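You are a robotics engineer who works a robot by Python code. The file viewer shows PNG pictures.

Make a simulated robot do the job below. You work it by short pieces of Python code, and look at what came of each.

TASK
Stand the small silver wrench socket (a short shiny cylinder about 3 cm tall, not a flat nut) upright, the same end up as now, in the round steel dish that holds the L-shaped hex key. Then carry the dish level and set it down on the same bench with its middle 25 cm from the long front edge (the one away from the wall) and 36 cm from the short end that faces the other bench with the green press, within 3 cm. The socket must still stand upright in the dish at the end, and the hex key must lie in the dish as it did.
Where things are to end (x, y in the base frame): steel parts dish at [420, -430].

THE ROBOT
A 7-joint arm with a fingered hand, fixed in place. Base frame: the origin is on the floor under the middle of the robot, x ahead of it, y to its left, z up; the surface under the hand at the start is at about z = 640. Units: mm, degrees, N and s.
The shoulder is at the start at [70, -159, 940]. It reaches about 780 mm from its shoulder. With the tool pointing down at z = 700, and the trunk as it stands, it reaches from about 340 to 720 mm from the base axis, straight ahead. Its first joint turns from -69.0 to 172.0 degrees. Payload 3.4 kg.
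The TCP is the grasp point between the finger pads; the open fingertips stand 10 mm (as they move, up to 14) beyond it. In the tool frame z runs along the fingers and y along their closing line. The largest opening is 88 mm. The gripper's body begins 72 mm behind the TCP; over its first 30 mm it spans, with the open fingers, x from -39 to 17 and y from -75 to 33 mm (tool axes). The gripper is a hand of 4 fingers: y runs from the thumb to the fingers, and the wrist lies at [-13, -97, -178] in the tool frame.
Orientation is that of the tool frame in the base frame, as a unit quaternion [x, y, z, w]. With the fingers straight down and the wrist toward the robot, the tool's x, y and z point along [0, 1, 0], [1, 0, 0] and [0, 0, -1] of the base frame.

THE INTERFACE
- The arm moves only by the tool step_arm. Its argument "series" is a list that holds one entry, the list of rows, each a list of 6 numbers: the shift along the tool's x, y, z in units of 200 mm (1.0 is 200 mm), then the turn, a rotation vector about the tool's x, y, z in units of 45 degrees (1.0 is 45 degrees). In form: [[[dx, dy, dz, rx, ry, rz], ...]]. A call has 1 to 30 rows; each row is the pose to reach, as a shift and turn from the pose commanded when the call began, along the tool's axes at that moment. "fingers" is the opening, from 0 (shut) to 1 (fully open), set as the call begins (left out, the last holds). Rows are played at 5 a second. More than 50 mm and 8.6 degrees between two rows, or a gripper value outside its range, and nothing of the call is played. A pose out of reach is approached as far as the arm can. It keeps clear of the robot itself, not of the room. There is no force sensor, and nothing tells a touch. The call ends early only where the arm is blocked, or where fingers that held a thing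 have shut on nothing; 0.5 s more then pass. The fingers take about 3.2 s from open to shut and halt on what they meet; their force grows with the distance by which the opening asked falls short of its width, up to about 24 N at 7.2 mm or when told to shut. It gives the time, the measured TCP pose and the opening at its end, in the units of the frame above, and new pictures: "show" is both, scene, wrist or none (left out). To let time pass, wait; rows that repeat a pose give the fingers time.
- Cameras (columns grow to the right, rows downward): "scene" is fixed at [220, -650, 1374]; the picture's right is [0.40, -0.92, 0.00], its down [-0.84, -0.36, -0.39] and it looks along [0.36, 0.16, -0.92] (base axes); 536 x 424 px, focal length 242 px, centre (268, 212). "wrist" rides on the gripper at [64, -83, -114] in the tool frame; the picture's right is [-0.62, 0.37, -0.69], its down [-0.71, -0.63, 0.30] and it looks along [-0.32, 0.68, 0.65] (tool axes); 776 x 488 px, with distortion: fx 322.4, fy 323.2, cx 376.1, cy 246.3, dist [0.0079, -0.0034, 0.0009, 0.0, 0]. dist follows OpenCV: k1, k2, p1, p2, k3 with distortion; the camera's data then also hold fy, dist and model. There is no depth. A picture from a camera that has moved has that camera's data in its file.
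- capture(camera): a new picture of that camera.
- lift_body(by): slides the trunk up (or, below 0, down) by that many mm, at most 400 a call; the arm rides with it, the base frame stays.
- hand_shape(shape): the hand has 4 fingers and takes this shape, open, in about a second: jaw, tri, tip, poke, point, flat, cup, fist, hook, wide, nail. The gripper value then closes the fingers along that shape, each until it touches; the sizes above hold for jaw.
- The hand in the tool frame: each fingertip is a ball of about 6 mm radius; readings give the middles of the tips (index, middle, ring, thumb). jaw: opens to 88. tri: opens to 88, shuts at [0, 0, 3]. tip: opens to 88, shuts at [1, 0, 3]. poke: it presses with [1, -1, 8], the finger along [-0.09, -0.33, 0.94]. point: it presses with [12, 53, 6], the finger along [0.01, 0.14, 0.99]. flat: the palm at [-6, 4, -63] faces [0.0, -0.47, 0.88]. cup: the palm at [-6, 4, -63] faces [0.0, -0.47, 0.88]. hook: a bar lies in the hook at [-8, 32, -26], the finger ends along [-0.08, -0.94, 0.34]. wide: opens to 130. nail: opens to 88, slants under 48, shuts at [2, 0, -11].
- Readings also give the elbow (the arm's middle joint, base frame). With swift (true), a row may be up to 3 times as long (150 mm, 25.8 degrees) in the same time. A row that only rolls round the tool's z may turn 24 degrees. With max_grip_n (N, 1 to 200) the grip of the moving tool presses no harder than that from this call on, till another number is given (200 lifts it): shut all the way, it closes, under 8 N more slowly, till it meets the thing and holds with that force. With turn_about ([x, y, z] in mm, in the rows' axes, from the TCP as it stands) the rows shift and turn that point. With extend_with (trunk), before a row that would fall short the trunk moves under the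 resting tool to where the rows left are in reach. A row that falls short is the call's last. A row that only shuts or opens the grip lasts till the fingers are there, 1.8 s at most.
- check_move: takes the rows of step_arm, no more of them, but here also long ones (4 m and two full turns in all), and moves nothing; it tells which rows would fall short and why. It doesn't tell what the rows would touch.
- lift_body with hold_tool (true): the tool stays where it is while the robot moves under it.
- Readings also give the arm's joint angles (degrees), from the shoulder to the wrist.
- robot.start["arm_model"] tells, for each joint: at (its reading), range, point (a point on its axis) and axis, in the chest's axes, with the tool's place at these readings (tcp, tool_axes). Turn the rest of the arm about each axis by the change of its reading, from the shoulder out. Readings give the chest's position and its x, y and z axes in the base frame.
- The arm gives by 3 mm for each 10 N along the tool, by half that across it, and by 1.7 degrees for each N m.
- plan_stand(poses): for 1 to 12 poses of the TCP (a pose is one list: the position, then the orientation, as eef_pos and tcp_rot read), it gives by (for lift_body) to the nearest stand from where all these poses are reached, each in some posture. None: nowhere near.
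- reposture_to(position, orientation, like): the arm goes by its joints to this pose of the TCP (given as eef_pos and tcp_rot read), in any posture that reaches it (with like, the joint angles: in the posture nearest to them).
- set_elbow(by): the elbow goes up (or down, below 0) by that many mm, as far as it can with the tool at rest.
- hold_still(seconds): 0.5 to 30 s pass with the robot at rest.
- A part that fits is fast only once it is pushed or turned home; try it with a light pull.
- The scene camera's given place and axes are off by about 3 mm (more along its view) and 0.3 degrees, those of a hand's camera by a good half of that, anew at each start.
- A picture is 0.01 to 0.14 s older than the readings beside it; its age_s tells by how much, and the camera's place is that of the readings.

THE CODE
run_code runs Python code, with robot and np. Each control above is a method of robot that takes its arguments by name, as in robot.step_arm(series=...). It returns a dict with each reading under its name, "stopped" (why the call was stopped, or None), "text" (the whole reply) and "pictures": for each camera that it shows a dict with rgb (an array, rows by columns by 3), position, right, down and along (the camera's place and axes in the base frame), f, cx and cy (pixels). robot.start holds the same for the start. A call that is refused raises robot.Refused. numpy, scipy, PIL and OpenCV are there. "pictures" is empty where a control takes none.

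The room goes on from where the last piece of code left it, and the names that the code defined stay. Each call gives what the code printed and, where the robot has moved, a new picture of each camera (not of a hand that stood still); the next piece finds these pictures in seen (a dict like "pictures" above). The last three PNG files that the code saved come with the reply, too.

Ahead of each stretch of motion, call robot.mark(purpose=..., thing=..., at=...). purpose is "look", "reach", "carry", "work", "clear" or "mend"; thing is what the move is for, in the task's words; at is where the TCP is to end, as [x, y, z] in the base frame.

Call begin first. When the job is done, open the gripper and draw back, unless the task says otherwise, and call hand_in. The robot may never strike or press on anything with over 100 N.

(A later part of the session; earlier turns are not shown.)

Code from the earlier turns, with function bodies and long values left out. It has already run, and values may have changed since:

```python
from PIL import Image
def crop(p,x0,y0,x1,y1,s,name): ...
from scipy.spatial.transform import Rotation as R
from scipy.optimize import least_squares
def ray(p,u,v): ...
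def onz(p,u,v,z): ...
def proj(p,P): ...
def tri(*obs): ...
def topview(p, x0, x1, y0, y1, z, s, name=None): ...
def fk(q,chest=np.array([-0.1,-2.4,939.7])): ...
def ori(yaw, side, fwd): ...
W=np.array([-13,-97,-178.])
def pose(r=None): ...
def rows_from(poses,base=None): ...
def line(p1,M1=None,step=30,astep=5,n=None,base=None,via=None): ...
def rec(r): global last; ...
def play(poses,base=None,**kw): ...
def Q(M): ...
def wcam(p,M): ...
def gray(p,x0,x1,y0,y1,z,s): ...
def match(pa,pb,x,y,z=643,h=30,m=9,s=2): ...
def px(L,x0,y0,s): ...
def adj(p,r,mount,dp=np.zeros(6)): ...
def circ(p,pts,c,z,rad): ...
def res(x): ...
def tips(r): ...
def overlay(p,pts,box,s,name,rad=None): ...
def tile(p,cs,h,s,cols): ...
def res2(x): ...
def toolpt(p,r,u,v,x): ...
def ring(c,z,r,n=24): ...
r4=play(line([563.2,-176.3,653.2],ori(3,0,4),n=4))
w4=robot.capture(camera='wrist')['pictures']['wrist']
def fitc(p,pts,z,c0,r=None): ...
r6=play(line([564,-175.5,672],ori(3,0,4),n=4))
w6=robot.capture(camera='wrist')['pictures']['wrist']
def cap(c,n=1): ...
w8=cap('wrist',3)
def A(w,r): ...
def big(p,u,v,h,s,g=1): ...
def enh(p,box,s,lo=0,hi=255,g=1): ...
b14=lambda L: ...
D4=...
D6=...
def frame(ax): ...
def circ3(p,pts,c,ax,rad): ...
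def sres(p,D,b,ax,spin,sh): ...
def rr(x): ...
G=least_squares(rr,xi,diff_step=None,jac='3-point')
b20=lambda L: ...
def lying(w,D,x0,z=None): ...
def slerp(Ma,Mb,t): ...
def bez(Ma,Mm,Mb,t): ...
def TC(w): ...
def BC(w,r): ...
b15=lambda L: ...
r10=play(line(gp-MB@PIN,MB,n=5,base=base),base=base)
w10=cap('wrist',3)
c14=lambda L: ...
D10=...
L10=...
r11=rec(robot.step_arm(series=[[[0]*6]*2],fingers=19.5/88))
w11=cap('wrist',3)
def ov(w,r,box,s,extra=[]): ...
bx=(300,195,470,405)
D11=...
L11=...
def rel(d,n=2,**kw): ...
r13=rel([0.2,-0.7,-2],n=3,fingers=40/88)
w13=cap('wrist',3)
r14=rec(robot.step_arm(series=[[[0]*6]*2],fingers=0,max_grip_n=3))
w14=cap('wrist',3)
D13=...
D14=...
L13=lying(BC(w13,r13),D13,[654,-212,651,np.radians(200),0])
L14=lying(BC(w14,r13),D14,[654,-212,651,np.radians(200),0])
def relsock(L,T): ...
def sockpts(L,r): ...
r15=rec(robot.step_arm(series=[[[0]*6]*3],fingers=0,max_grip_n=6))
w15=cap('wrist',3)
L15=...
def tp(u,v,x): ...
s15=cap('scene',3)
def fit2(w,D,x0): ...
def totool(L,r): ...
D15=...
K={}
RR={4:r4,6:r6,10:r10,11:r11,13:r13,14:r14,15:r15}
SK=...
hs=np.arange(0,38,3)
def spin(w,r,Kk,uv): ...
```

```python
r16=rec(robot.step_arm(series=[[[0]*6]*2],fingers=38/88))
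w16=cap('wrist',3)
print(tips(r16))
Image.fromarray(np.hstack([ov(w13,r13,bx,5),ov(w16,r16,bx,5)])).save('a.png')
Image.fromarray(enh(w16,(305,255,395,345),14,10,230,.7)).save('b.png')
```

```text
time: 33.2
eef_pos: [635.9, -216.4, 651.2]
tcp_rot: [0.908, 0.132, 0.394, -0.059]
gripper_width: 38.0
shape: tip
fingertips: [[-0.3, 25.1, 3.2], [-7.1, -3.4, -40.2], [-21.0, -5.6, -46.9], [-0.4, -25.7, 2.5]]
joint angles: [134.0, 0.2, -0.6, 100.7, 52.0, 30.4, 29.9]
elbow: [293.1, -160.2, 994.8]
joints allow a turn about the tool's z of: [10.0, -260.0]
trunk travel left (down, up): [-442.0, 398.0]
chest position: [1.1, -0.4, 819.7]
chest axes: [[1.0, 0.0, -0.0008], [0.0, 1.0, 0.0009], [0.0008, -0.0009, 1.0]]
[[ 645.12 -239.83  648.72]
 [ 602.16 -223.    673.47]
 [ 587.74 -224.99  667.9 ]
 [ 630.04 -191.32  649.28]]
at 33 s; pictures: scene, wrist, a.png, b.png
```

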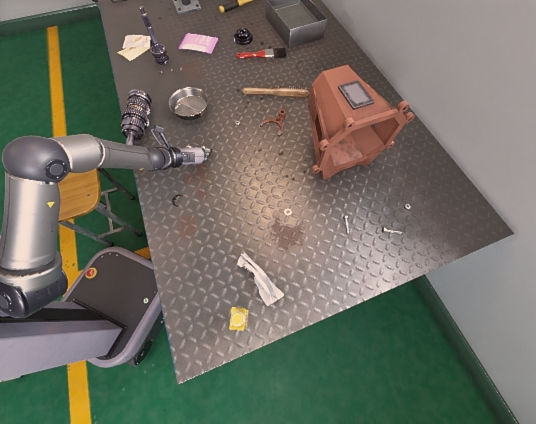

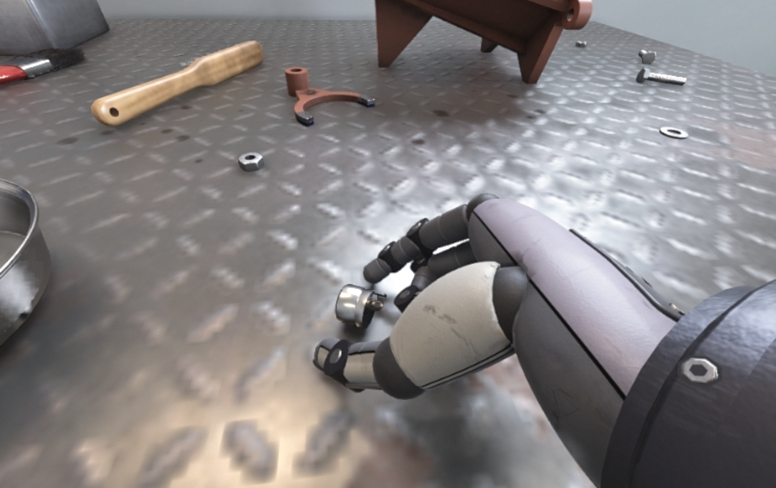

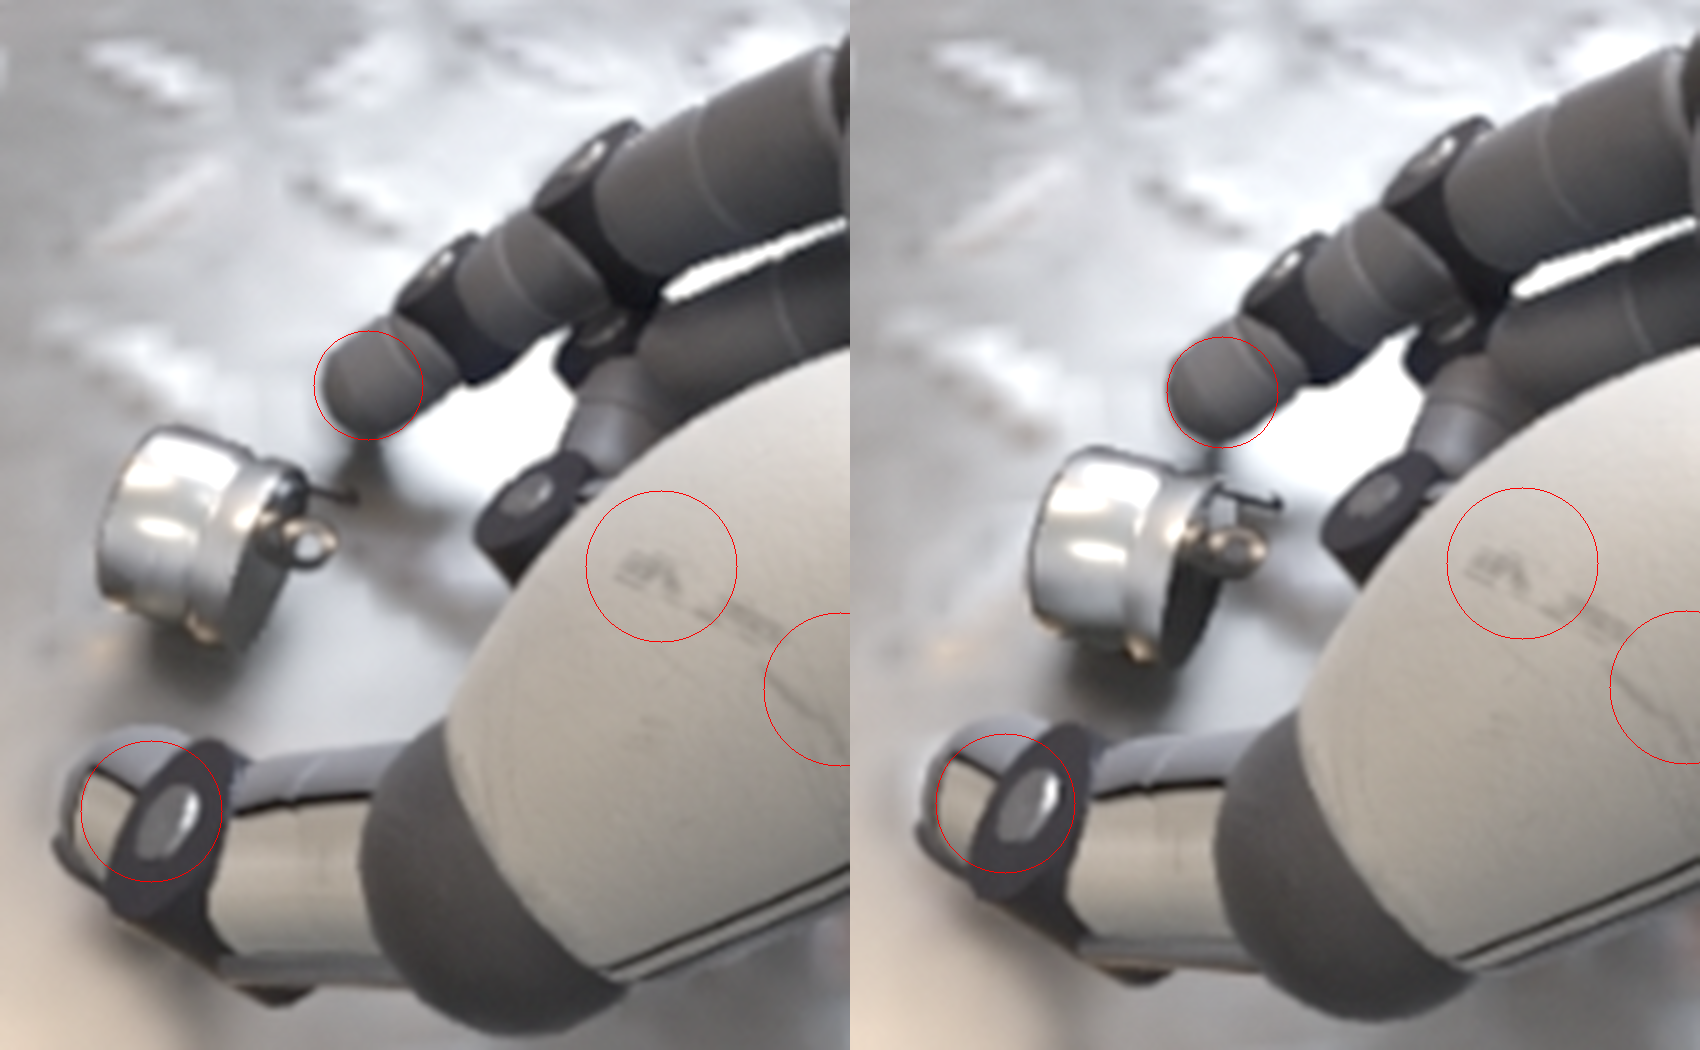

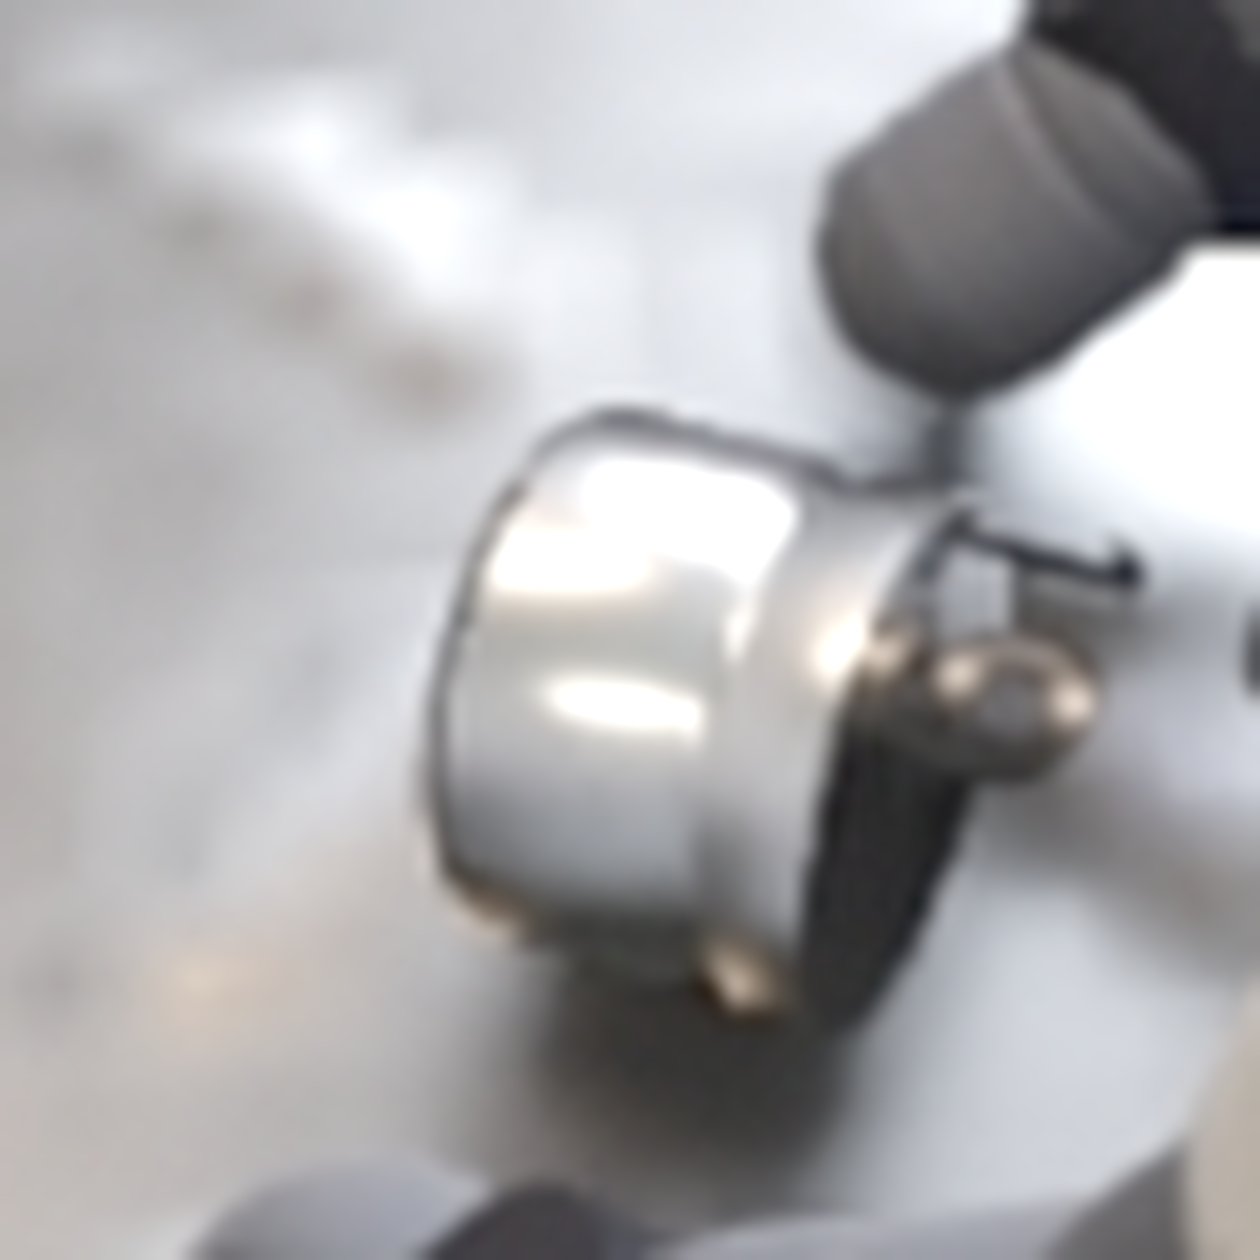

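```python
D16=dict(top=c14([(990,520),(1010,560),(1008,630),(972,800),(935,905),(885,995),(840,1025),(800,940),(818,820),(850,690),(915,560)]),band=c14([(695,880),(705,770),(745,640),(800,520)]),bot=c14([(570,420),(515,480),(460,600),(430,710),(425,800),(442,870)]),side=c14([(680,415),(820,458),(950,495),(510,935),(640,975),(750,1012)]))
K[16]=fit2(w16,D16,K[13]+[-5,0,-5,0,0,0]);RR[16]=r16
P,M=pose(r16);b0=P+M@K[16][:3];a=M@K[16][3:];print(b0,a,np.degrees(np.arctan2(a[1],a[0]))%360)
print(spin(w16,r16,K[16],c14([(1018,700)])[0]),spin(w16,r16,K[16],c14([(1125,570)])[0]))
```

```text
[ 5.08  0.89  6.54 -0.62 -0.01 -0.79] 0.63
[ 644.06 -214.89  650.45] [-0.96 -0.28  0.08] 196.26641867752048
(np.float64(16.3), np.float64(19.1)) (np.float64(-24.1), np.float64(20.3))
at 33 s; pictures: none, as the robot has not moved
```

```python
az=196.3;ah=np.array([np.cos(np.radians(az)),np.sin(np.radians(az)),0]);gp=b0+17.5*a
MB0=ori(az-270,45,0)
MT_=R.from_rotvec(np.radians(17)*ah).as_matrix()@MB0
if MT_[2,1]<0: MT_=R.from_rotvec(-np.radians(17)*ah).as_matrix()@MB0
PIN=np.array([0.4,-0.7,2.6]);tg=gp+[0,0,2.8]-MT_@PIN
print(MT_.T,tg,tg+MT_@W)
robot.mark(purpose="mend",thing="small silver wrench socket",at=list(map(float,tg)))
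r17=play(line(tg,MT_,n=6),fingers=31/88)
w17=cap('wrist',3)
print(tips(r17))
Image.fromarray(np.hstack([ov(w16,r16,bx,5),ov(w17,r17,bx,5)])).save('a.png')
Image.fromarray(enh(w17,(305,255,395,345),14,10,230,.7)).save('b.png')
```

```text
[[ 0.62  0.4   0.68]
 [ 0.27 -0.92  0.29]
 [ 0.74  0.   -0.68]] [ 625.34 -220.57  656.41] [ 460.1  -136.71  739.63]
time: 34.8
eef_pos: [624.8, -221.8, 656.1]
tcp_rot: [0.896, 0.186, 0.396, 0.081]
gripper_width: 31.6
shape: tip
fingertips: [[-0.1, 21.9, 3.0], [-6.9, -3.5, -39.8], [-20.1, -5.6, -45.8], [0.2, -22.8, 2.1]]
joint angles: [131.8, -8.7, -2.8, 103.7, 53.1, 43.9, 28.7]
elbow: [293.6, -119.0, 983.7]
joints allow a turn about the tool's z of: [300.0, -210.0]
trunk travel left (down, up): [-442.0, 398.0]
chest position: [1.1, -0.3, 819.7]
chest axes: [[1.0, 0.0, -0.0008], [0.0, 1.0, 0.0007], [0.0008, -0.0007, 1.0]]
[[ 632.85 -241.93  660.41]
 [ 590.18 -221.41  677.2 ]
 [ 577.03 -224.74  671.66]
 [ 620.34 -200.79  648.16]]
at 35 s; pictures: scene, wrist, a.png, b.png
```

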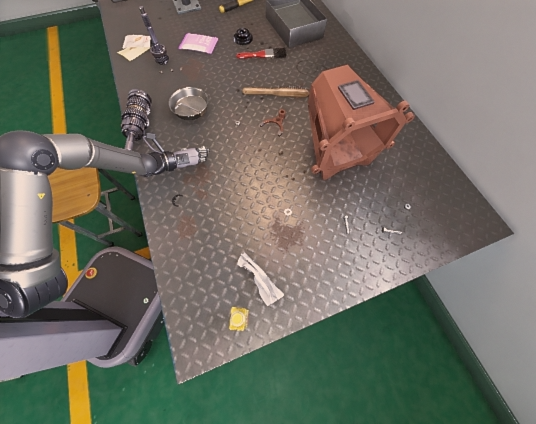

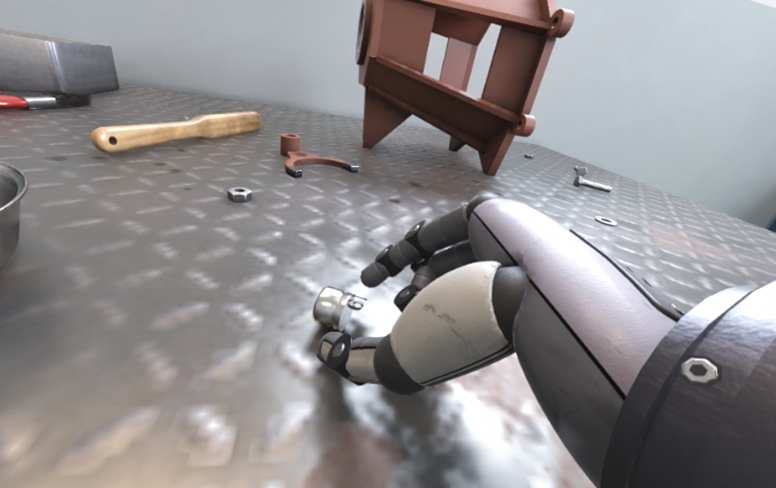

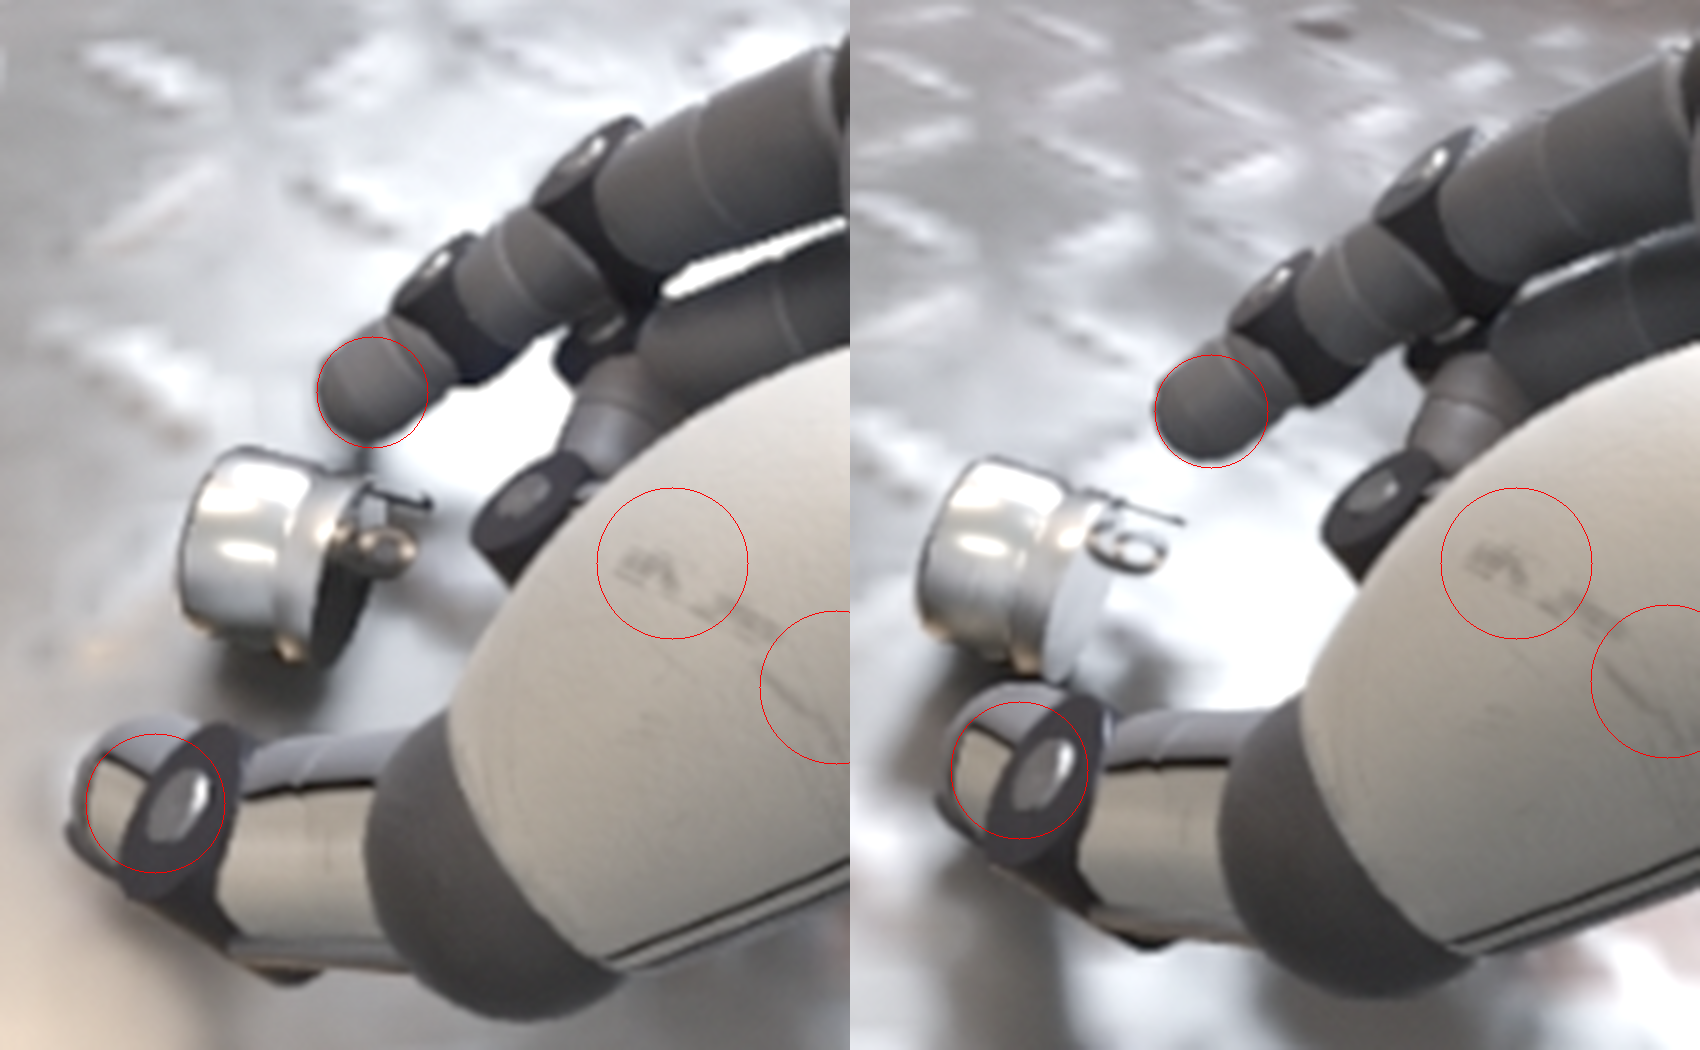

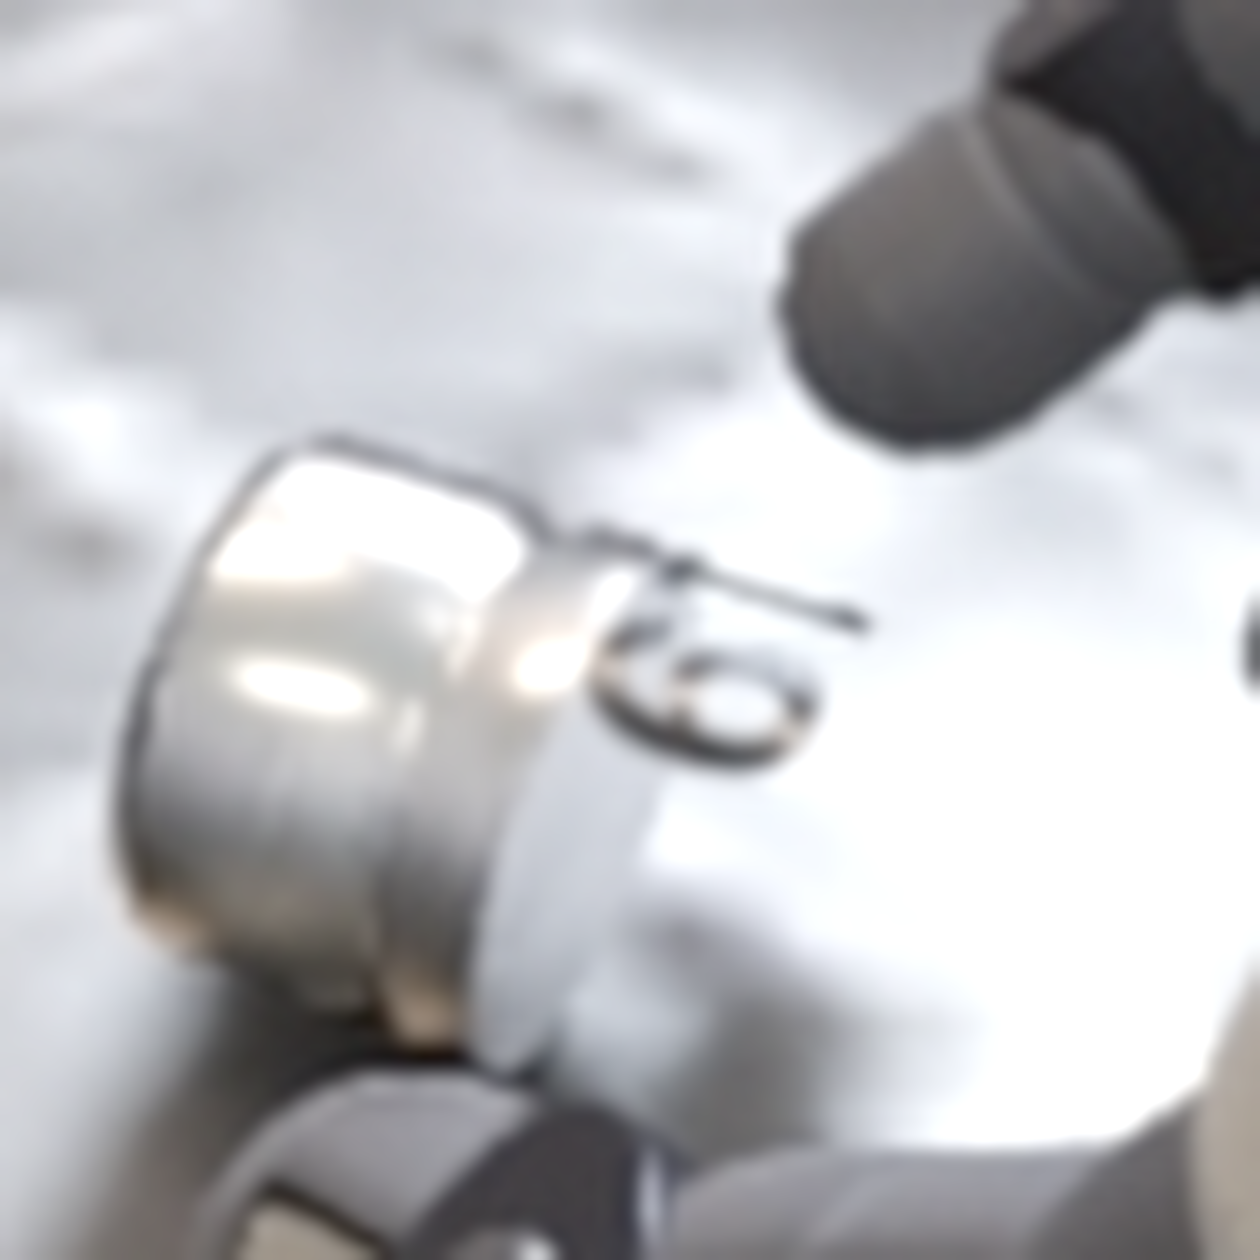

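```python
D17=dict(top=c14([(675,570),(600,665),(540,750),(495,860),(470,970),(478,1050),(510,1070),(550,1035),(610,930),(660,790)]),band=c14([(375,930),(390,810),(450,670),(530,560)]),bot=c14([(280,450),(215,530),(160,640),(125,740),(112,830),(128,905)]),side=c14([(370,442),(500,490),(630,535),(180,955),(310,1008),(430,1050)]))
K[17]=fit2(w17,D17,K[13]);RR[17]=r17
def rep(k):
    r=RR[k];P,M=pose(r);b=P+M@K[k][:3];ax=M@K[k][3:];print('base',b,'axis',ax)
    print(relsock(np.r_[b,np.arctan2(ax[1],ax[0]),ax[2]/np.hypot(*ax[:2])],tips(r)[[0,3]]))
rep(17)
r18=rec(robot.step_arm(series=[[[0]*6]*2],fingers=18.5/88,max_grip_n=6))
w18=cap('wrist',3)
Image.fromarray(np.hstack([ov(w17,r17,bx,5),ov(w18,r18,bx,5)])).save('a.png')
Image.fromarray(enh(w18,(305,255,395,345),14,10,255,.9)).save('b.png')
```

```text
[10.83 -3.14 14.99 -0.7   0.01 -0.71] 0.61
base [ 641.72 -214.59  652.44] axis [-0.96 -0.29  0.01]
[[ 16.5   23.58   7.87  24.86]
 [ 16.41 -19.42  -4.39  19.91]]
time: 36.2
eef_pos: [624.9, -221.5, 655.9]
tcp_rot: [0.896, 0.186, 0.396, 0.081]
gripper_width: 21.1
shape: tip
fingertips: [[0.4, 15.8, 3.9], [-6.4, -3.2, -46.1], [-20.8, -6.2, -51.8], [-0.4, -15.1, 1.9]]
joint angles: [131.7, -8.8, -2.7, 103.7, 53.1, 43.9, 28.8]
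elbow: [293.6, -119.0, 983.7]
joints allow a turn about the tool's z of: [300.0, -210.0]
trunk travel left (down, up): [-442.0, 398.0]
chest position: [1.1, -0.3, 819.7]
chest axes: [[1.0, 0.0, -0.0008], [0.0, 1.0, 0.0007], [0.0008, -0.0007, 1.0]]
at 36 s; pictures: scene, wrist, a.png, b.png
```

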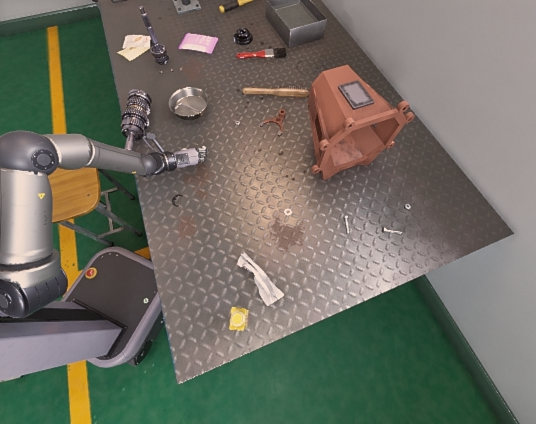

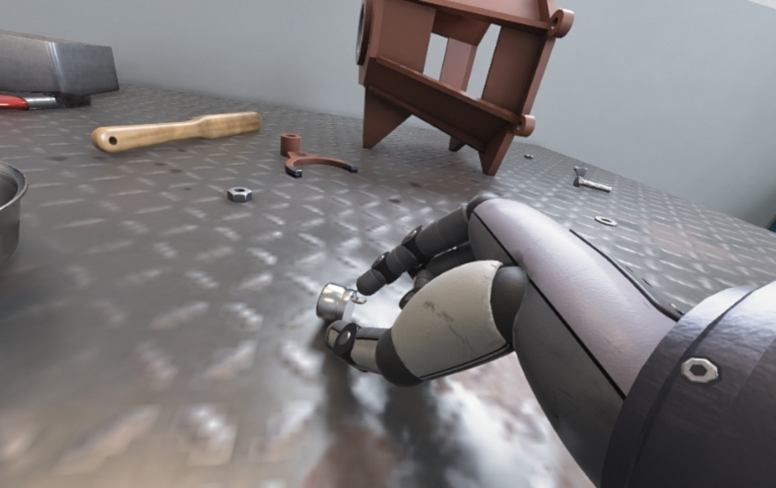

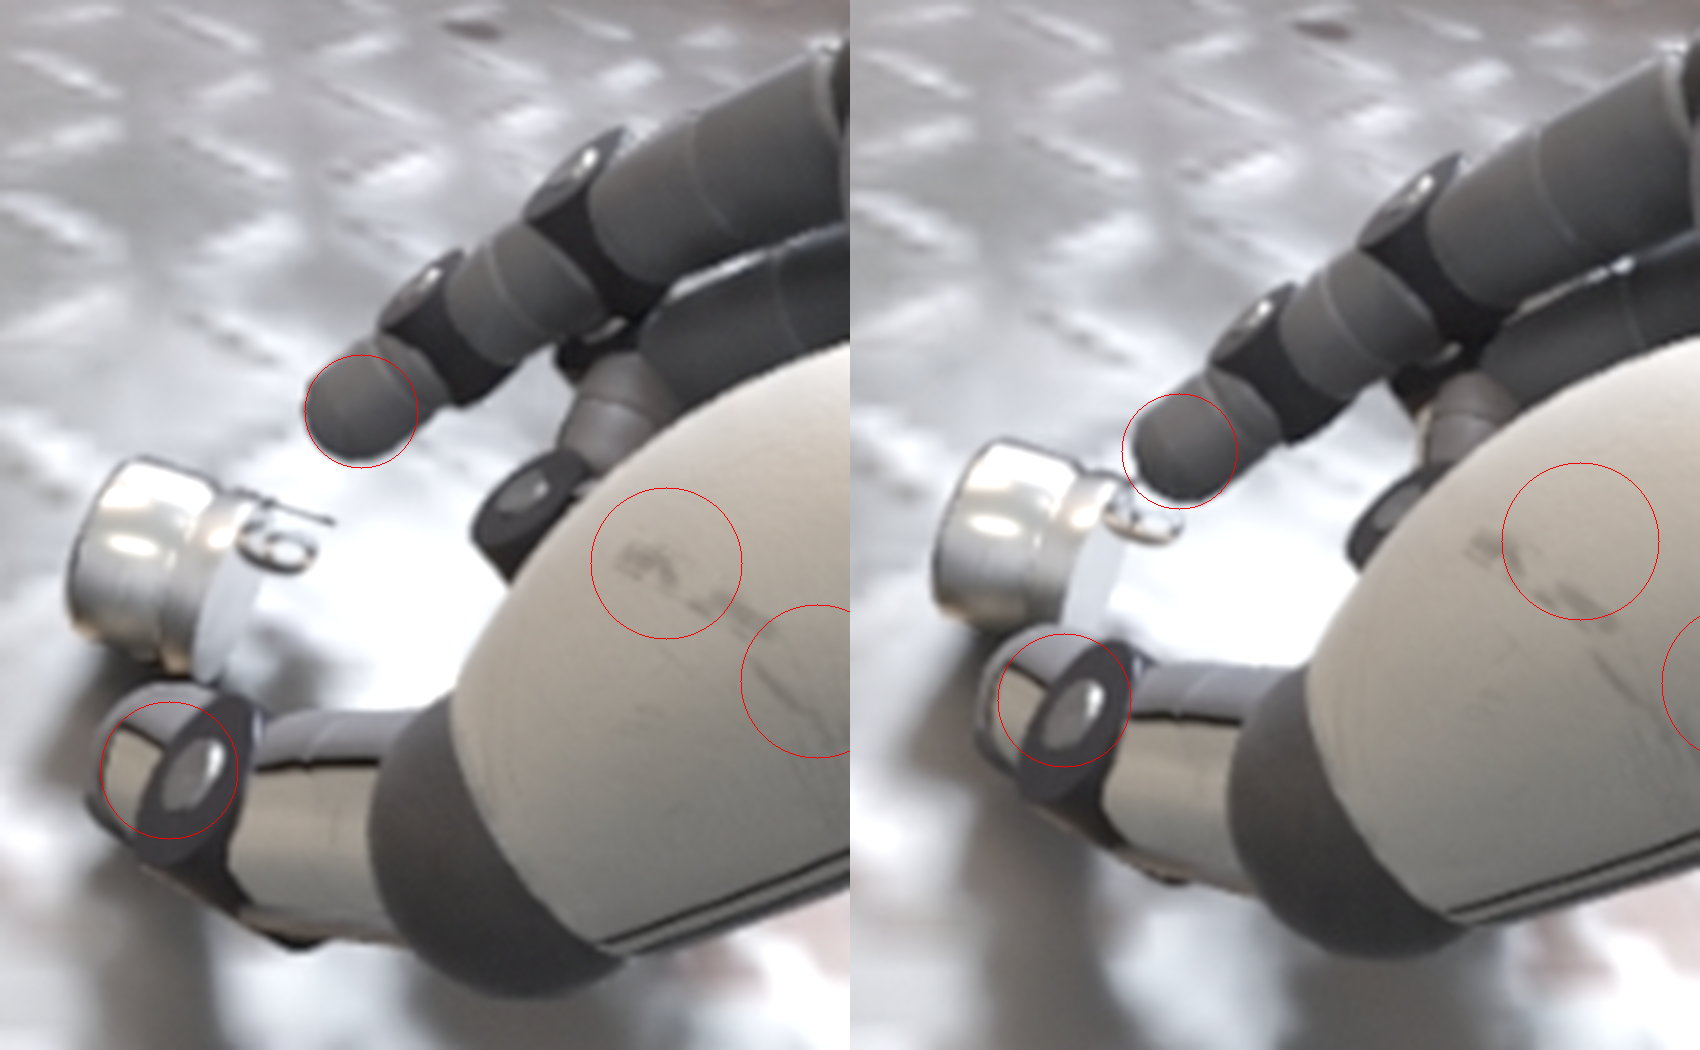

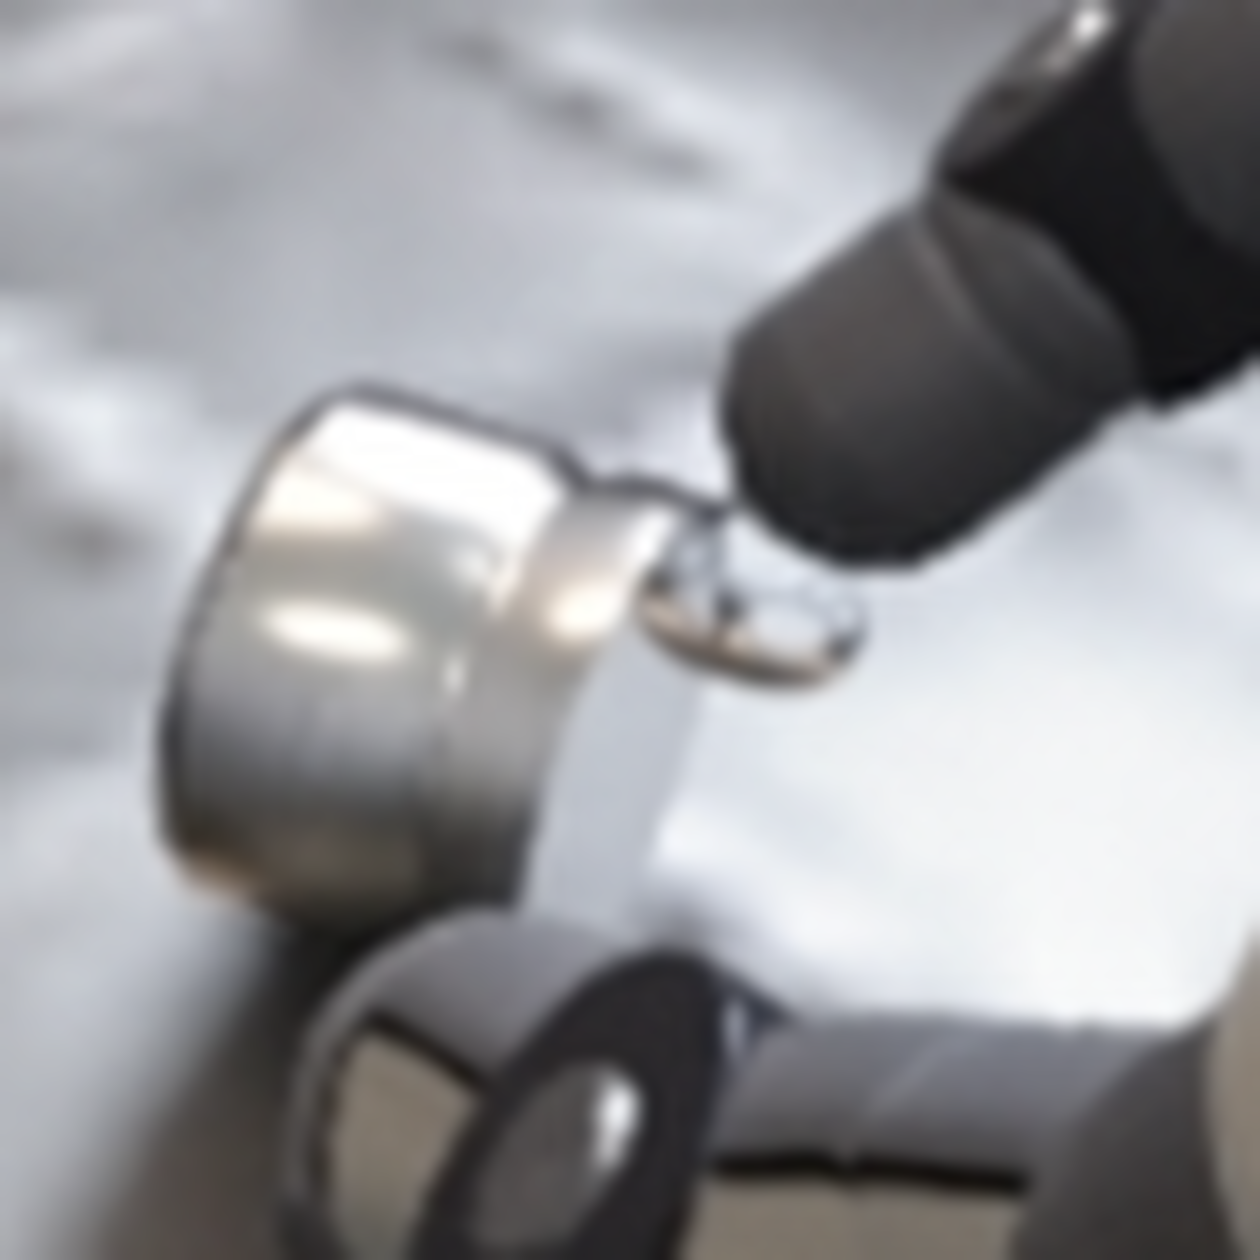

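```python
D18=dict(top=c14([(705,505),(728,530),(645,590),(585,680),(545,780),(522,890),(650,880),(700,720)]),band=c14([(420,860),(438,750),(495,615),(570,495)]),bot=c14([(320,397),(260,475),(205,585),(168,690),(157,780),(170,850)]),side=c14([(410,388),(540,432),(680,485),(225,903),(330,940)]))
K[18]=fit2(w18,D18,K[17]);RR[18]=r18;rep(18)
print(spin(w17,r17,K[17],c14([(738,705)])[0]),spin(w18,r18,K[18],c14([(785,630)])[0]))
r19=rel([0,0,8],n=3)
w19=cap('wrist',3)
def cmp(wa,wb,name='a.png'): Image.fromarray(np.hstack([enh(w,(305,255,395,345),9,10,255,.9) for w in(wa,wb)])).save(name)
cmp(w18,w19)
```

```text
[11.37 -1.34 13.5  -0.71  0.01 -0.7 ] 0.47
base [ 641.54 -215.72  654.14] axis [-0.96 -0.29 -0.01]
[[ 14.65  16.56   4.19  17.08]
 [ 16.45 -13.26  -4.01  13.85]]
(np.float64(18.6), np.float64(19.0)) (np.float64(13.0), np.float64(18.7))
time: 37.2
eef_pos: [625.7, -219.7, 663.8]
tcp_rot: [0.896, 0.186, 0.396, 0.081]
gripper_width: 21.6
shape: tip
fingertips: [[0.4, 15.8, 3.9], [-6.4, -1.7, -48.6], [-22.2, -4.0, -55.2], [-0.4, -15.1, 1.9]]
joint angles: [133.1, -8.9, -2.7, 104.1, 53.9, 43.2, 27.8]
elbow: [295.4, -118.1, 987.3]
joints allow a turn about the tool's z of: [290.0, -210.0]
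trunk travel left (down, up): [-442.0, 398.0]
chest position: [1.1, -0.3, 819.7]
chest axes: [[1.0, 0.0, -0.0008], [0.0, 1.0, 0.0007], [0.0008, -0.0007, 1.0]]
at 37 s; pictures: scene, wrist, a.png
```

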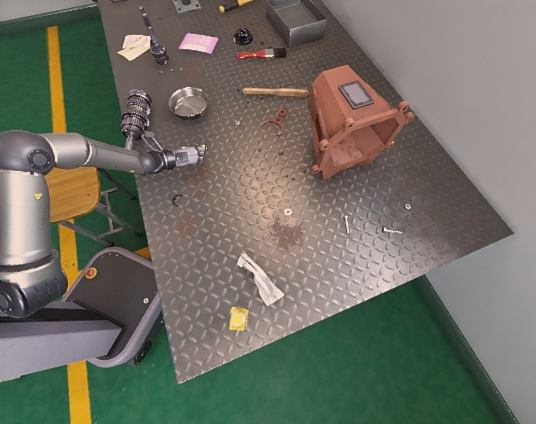

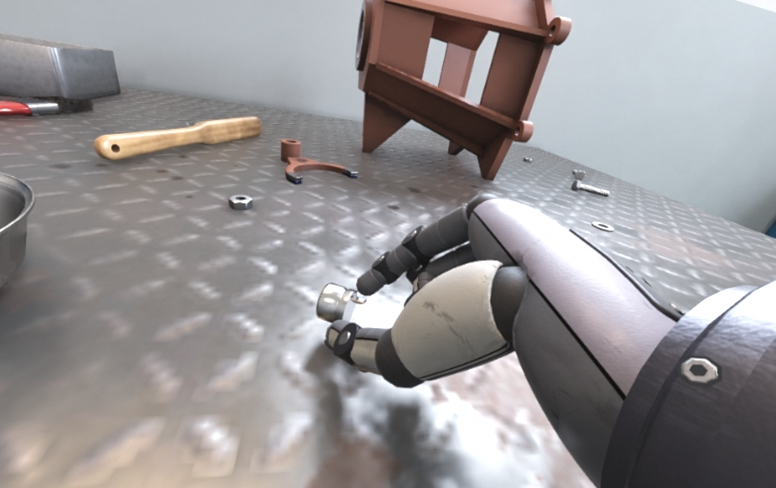

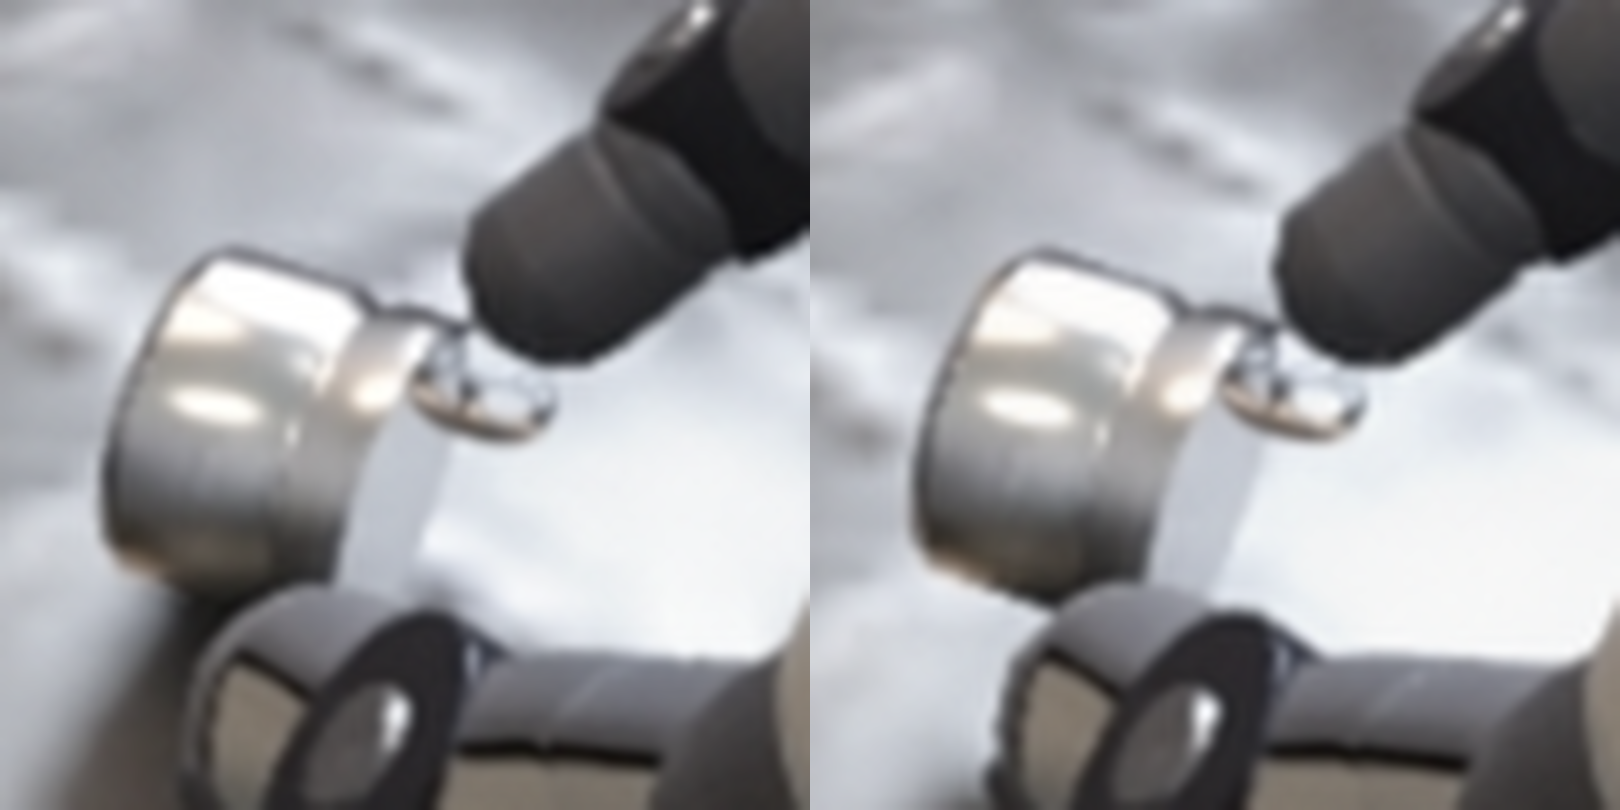

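```python
MF=ori(52,-44,0);PIN=np.array([0.2,-0.5,2.7]);P,M=pose()
sb,sax=K[18][:3],K[18][3:]
print('final axis',MF@sax)
pin0=P+M@PIN;pin1=np.array([640,-205,666.])
ps=[]
for t in np.arange(1,28)/27:
    s=3*t*t-2*t**3;s=min(s,1);Mi=slerp(M,MF,s);ps.append((pin0+(pin1-pin0)*s+[0,0,4*np.sin(np.pi*s)]-Mi@PIN,Mi))
HP=np.array([[65,-83,-114],W,[-39,-75,-72],[17,-75,-72],[-39,-75,-102],[-35,20,-27],[20,20,-30],[12,-35,-38]])
for p,Mi in ps[::4]+ps[-1:]: print((p+HP@Mi.T)[:,2],(p+Mi@sb)[2]-9.4*np.hypot(*(Mi@sax)[:2]))
print(robot.check_move(series=[rows_from(ps+[([680,-170,705],MF),([770,-80,705],MF),([772,-80,662],MF)])])['text'])
robot.mark(purpose="mend",thing="small silver wrench socket",at=list(map(float,ps[-1][0])))
r20=play(ps)
w20=cap('wrist',3);cmp(w19,w20)
```

```text
final axis [ 0.03 -0.01  1.  ]
[760.01 746.42 663.85 701.64 684.1  664.44 703.58 687.21] 652.6377658200937
[750.23 745.32 663.9  696.04 685.24 672.69 706.39 685.2 ] 652.4825621512841
[731.28 747.78 669.85 687.88 692.97 688.76 708.77 682.09] 651.8124748519795
[711.35 758.75 686.83 684.21 711.16 705.55 705.4  680.19] 650.600818101556
[699.95 776.46 711.16 688.8  735.31 715.01 695.48 680.98] 649.6035787000062
[699.74 793.63 733.08 698.73 755.98 715.44 684.   683.91] 649.6262481900528
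[704.06 803.77 745.34 706.82 767.1  712.42 676.77 686.64] 650.2018799428681
[704.93 805.15 746.97 708.06 768.55 711.82 675.77 687.08] 650.2097345953598
every row is in reach
fingertips at the last pose, as now bent (base frame): [[784.0, -70.0, 661.0], [748.0, -65.0, 703.0], [752.0, -71.0, 718.0], [763.0, -95.0, 661.0]]
time: 43.1
eef_pos: [637.9, -205.8, 669.0]
tcp_rot: [0.302, 0.877, -0.12, 0.353]
gripper_width: 21.6
shape: tip
fingertips: [[-0.4, 15.1, 2.6], [-6.4, -1.7, -48.6], [-22.2, -4.0, -55.2], [-0.4, -15.1, 1.9]]
joint angles: [135.8, -7.3, -15.8, 96.9, -53.8, 27.8, -2.8]
elbow: [285.3, -130.6, 1001.2]
joints allow a turn about the tool's z of: [30.0, -140.0]
trunk travel left (down, up): [-442.0, 398.0]
chest position: [1.1, -0.4, 819.7]
chest axes: [[1.0, 0.0, -0.0009], [0.0, 1.0, 0.0009], [0.0009, -0.0009, 1.0]]
at 43 s; pictures: scene, wrist, a.png
```

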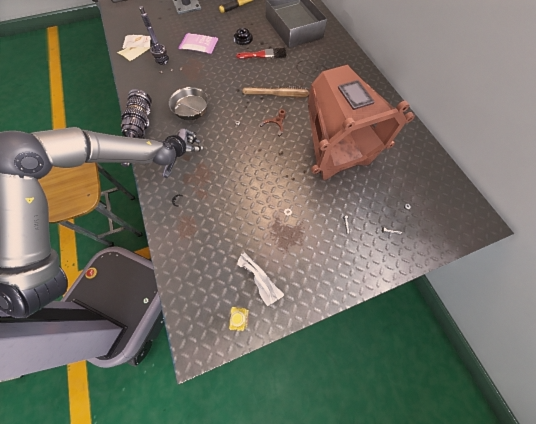

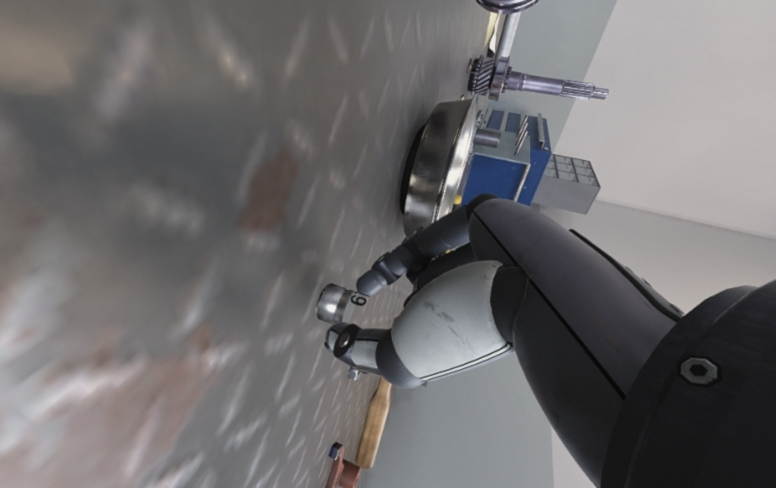

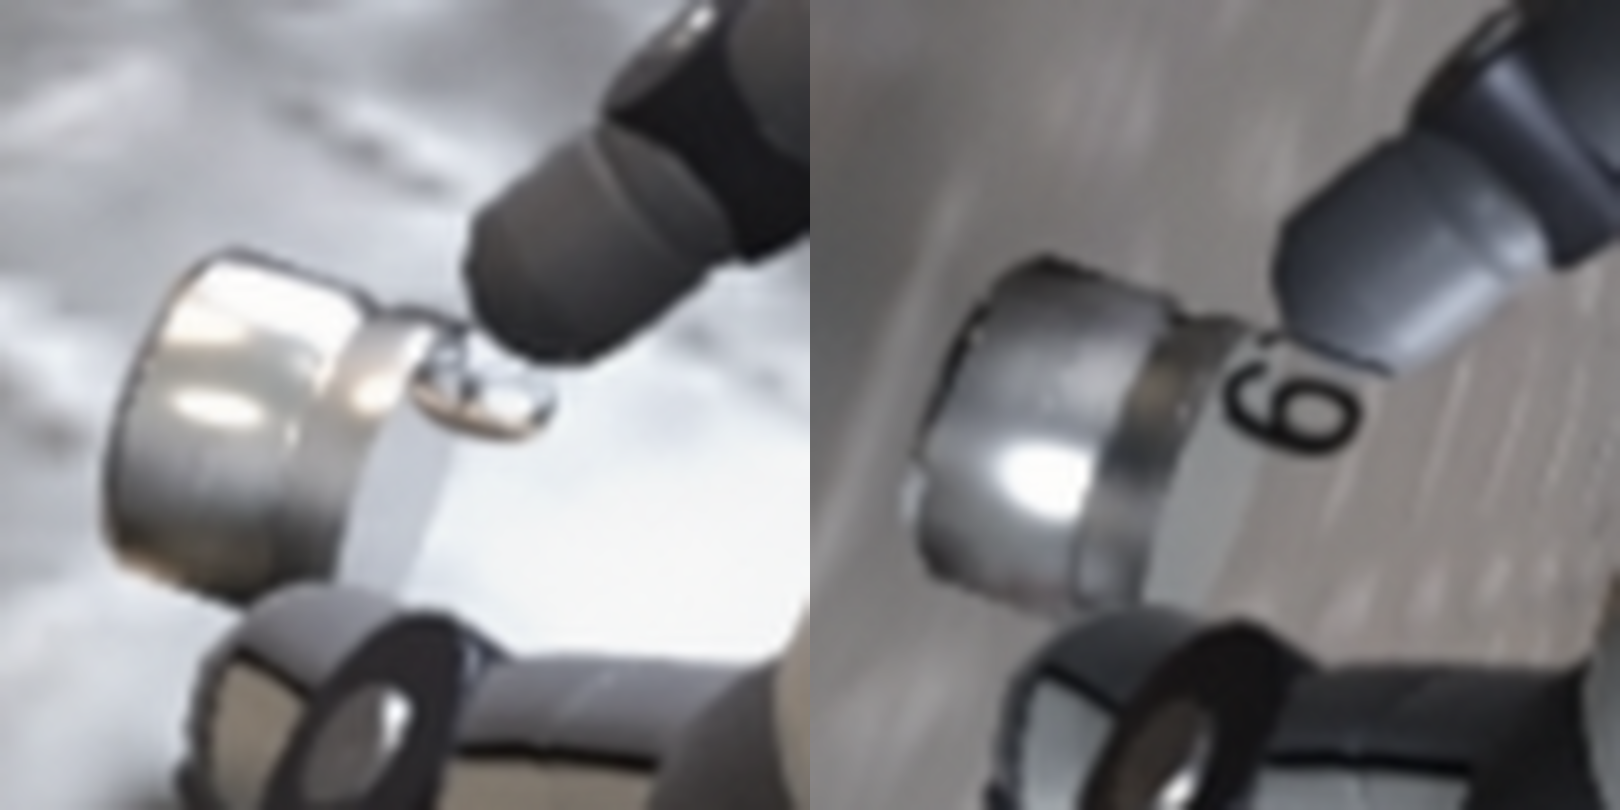

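```python
crop(w20,385,85,505,245,8,'a.png')
crop(w8,170,0,380,150,7,'b.png')
crop(w10,0,170,70,360,7,'c.png')
```

```text
at 43 s; pictures: a.png, b.png, c.png
```

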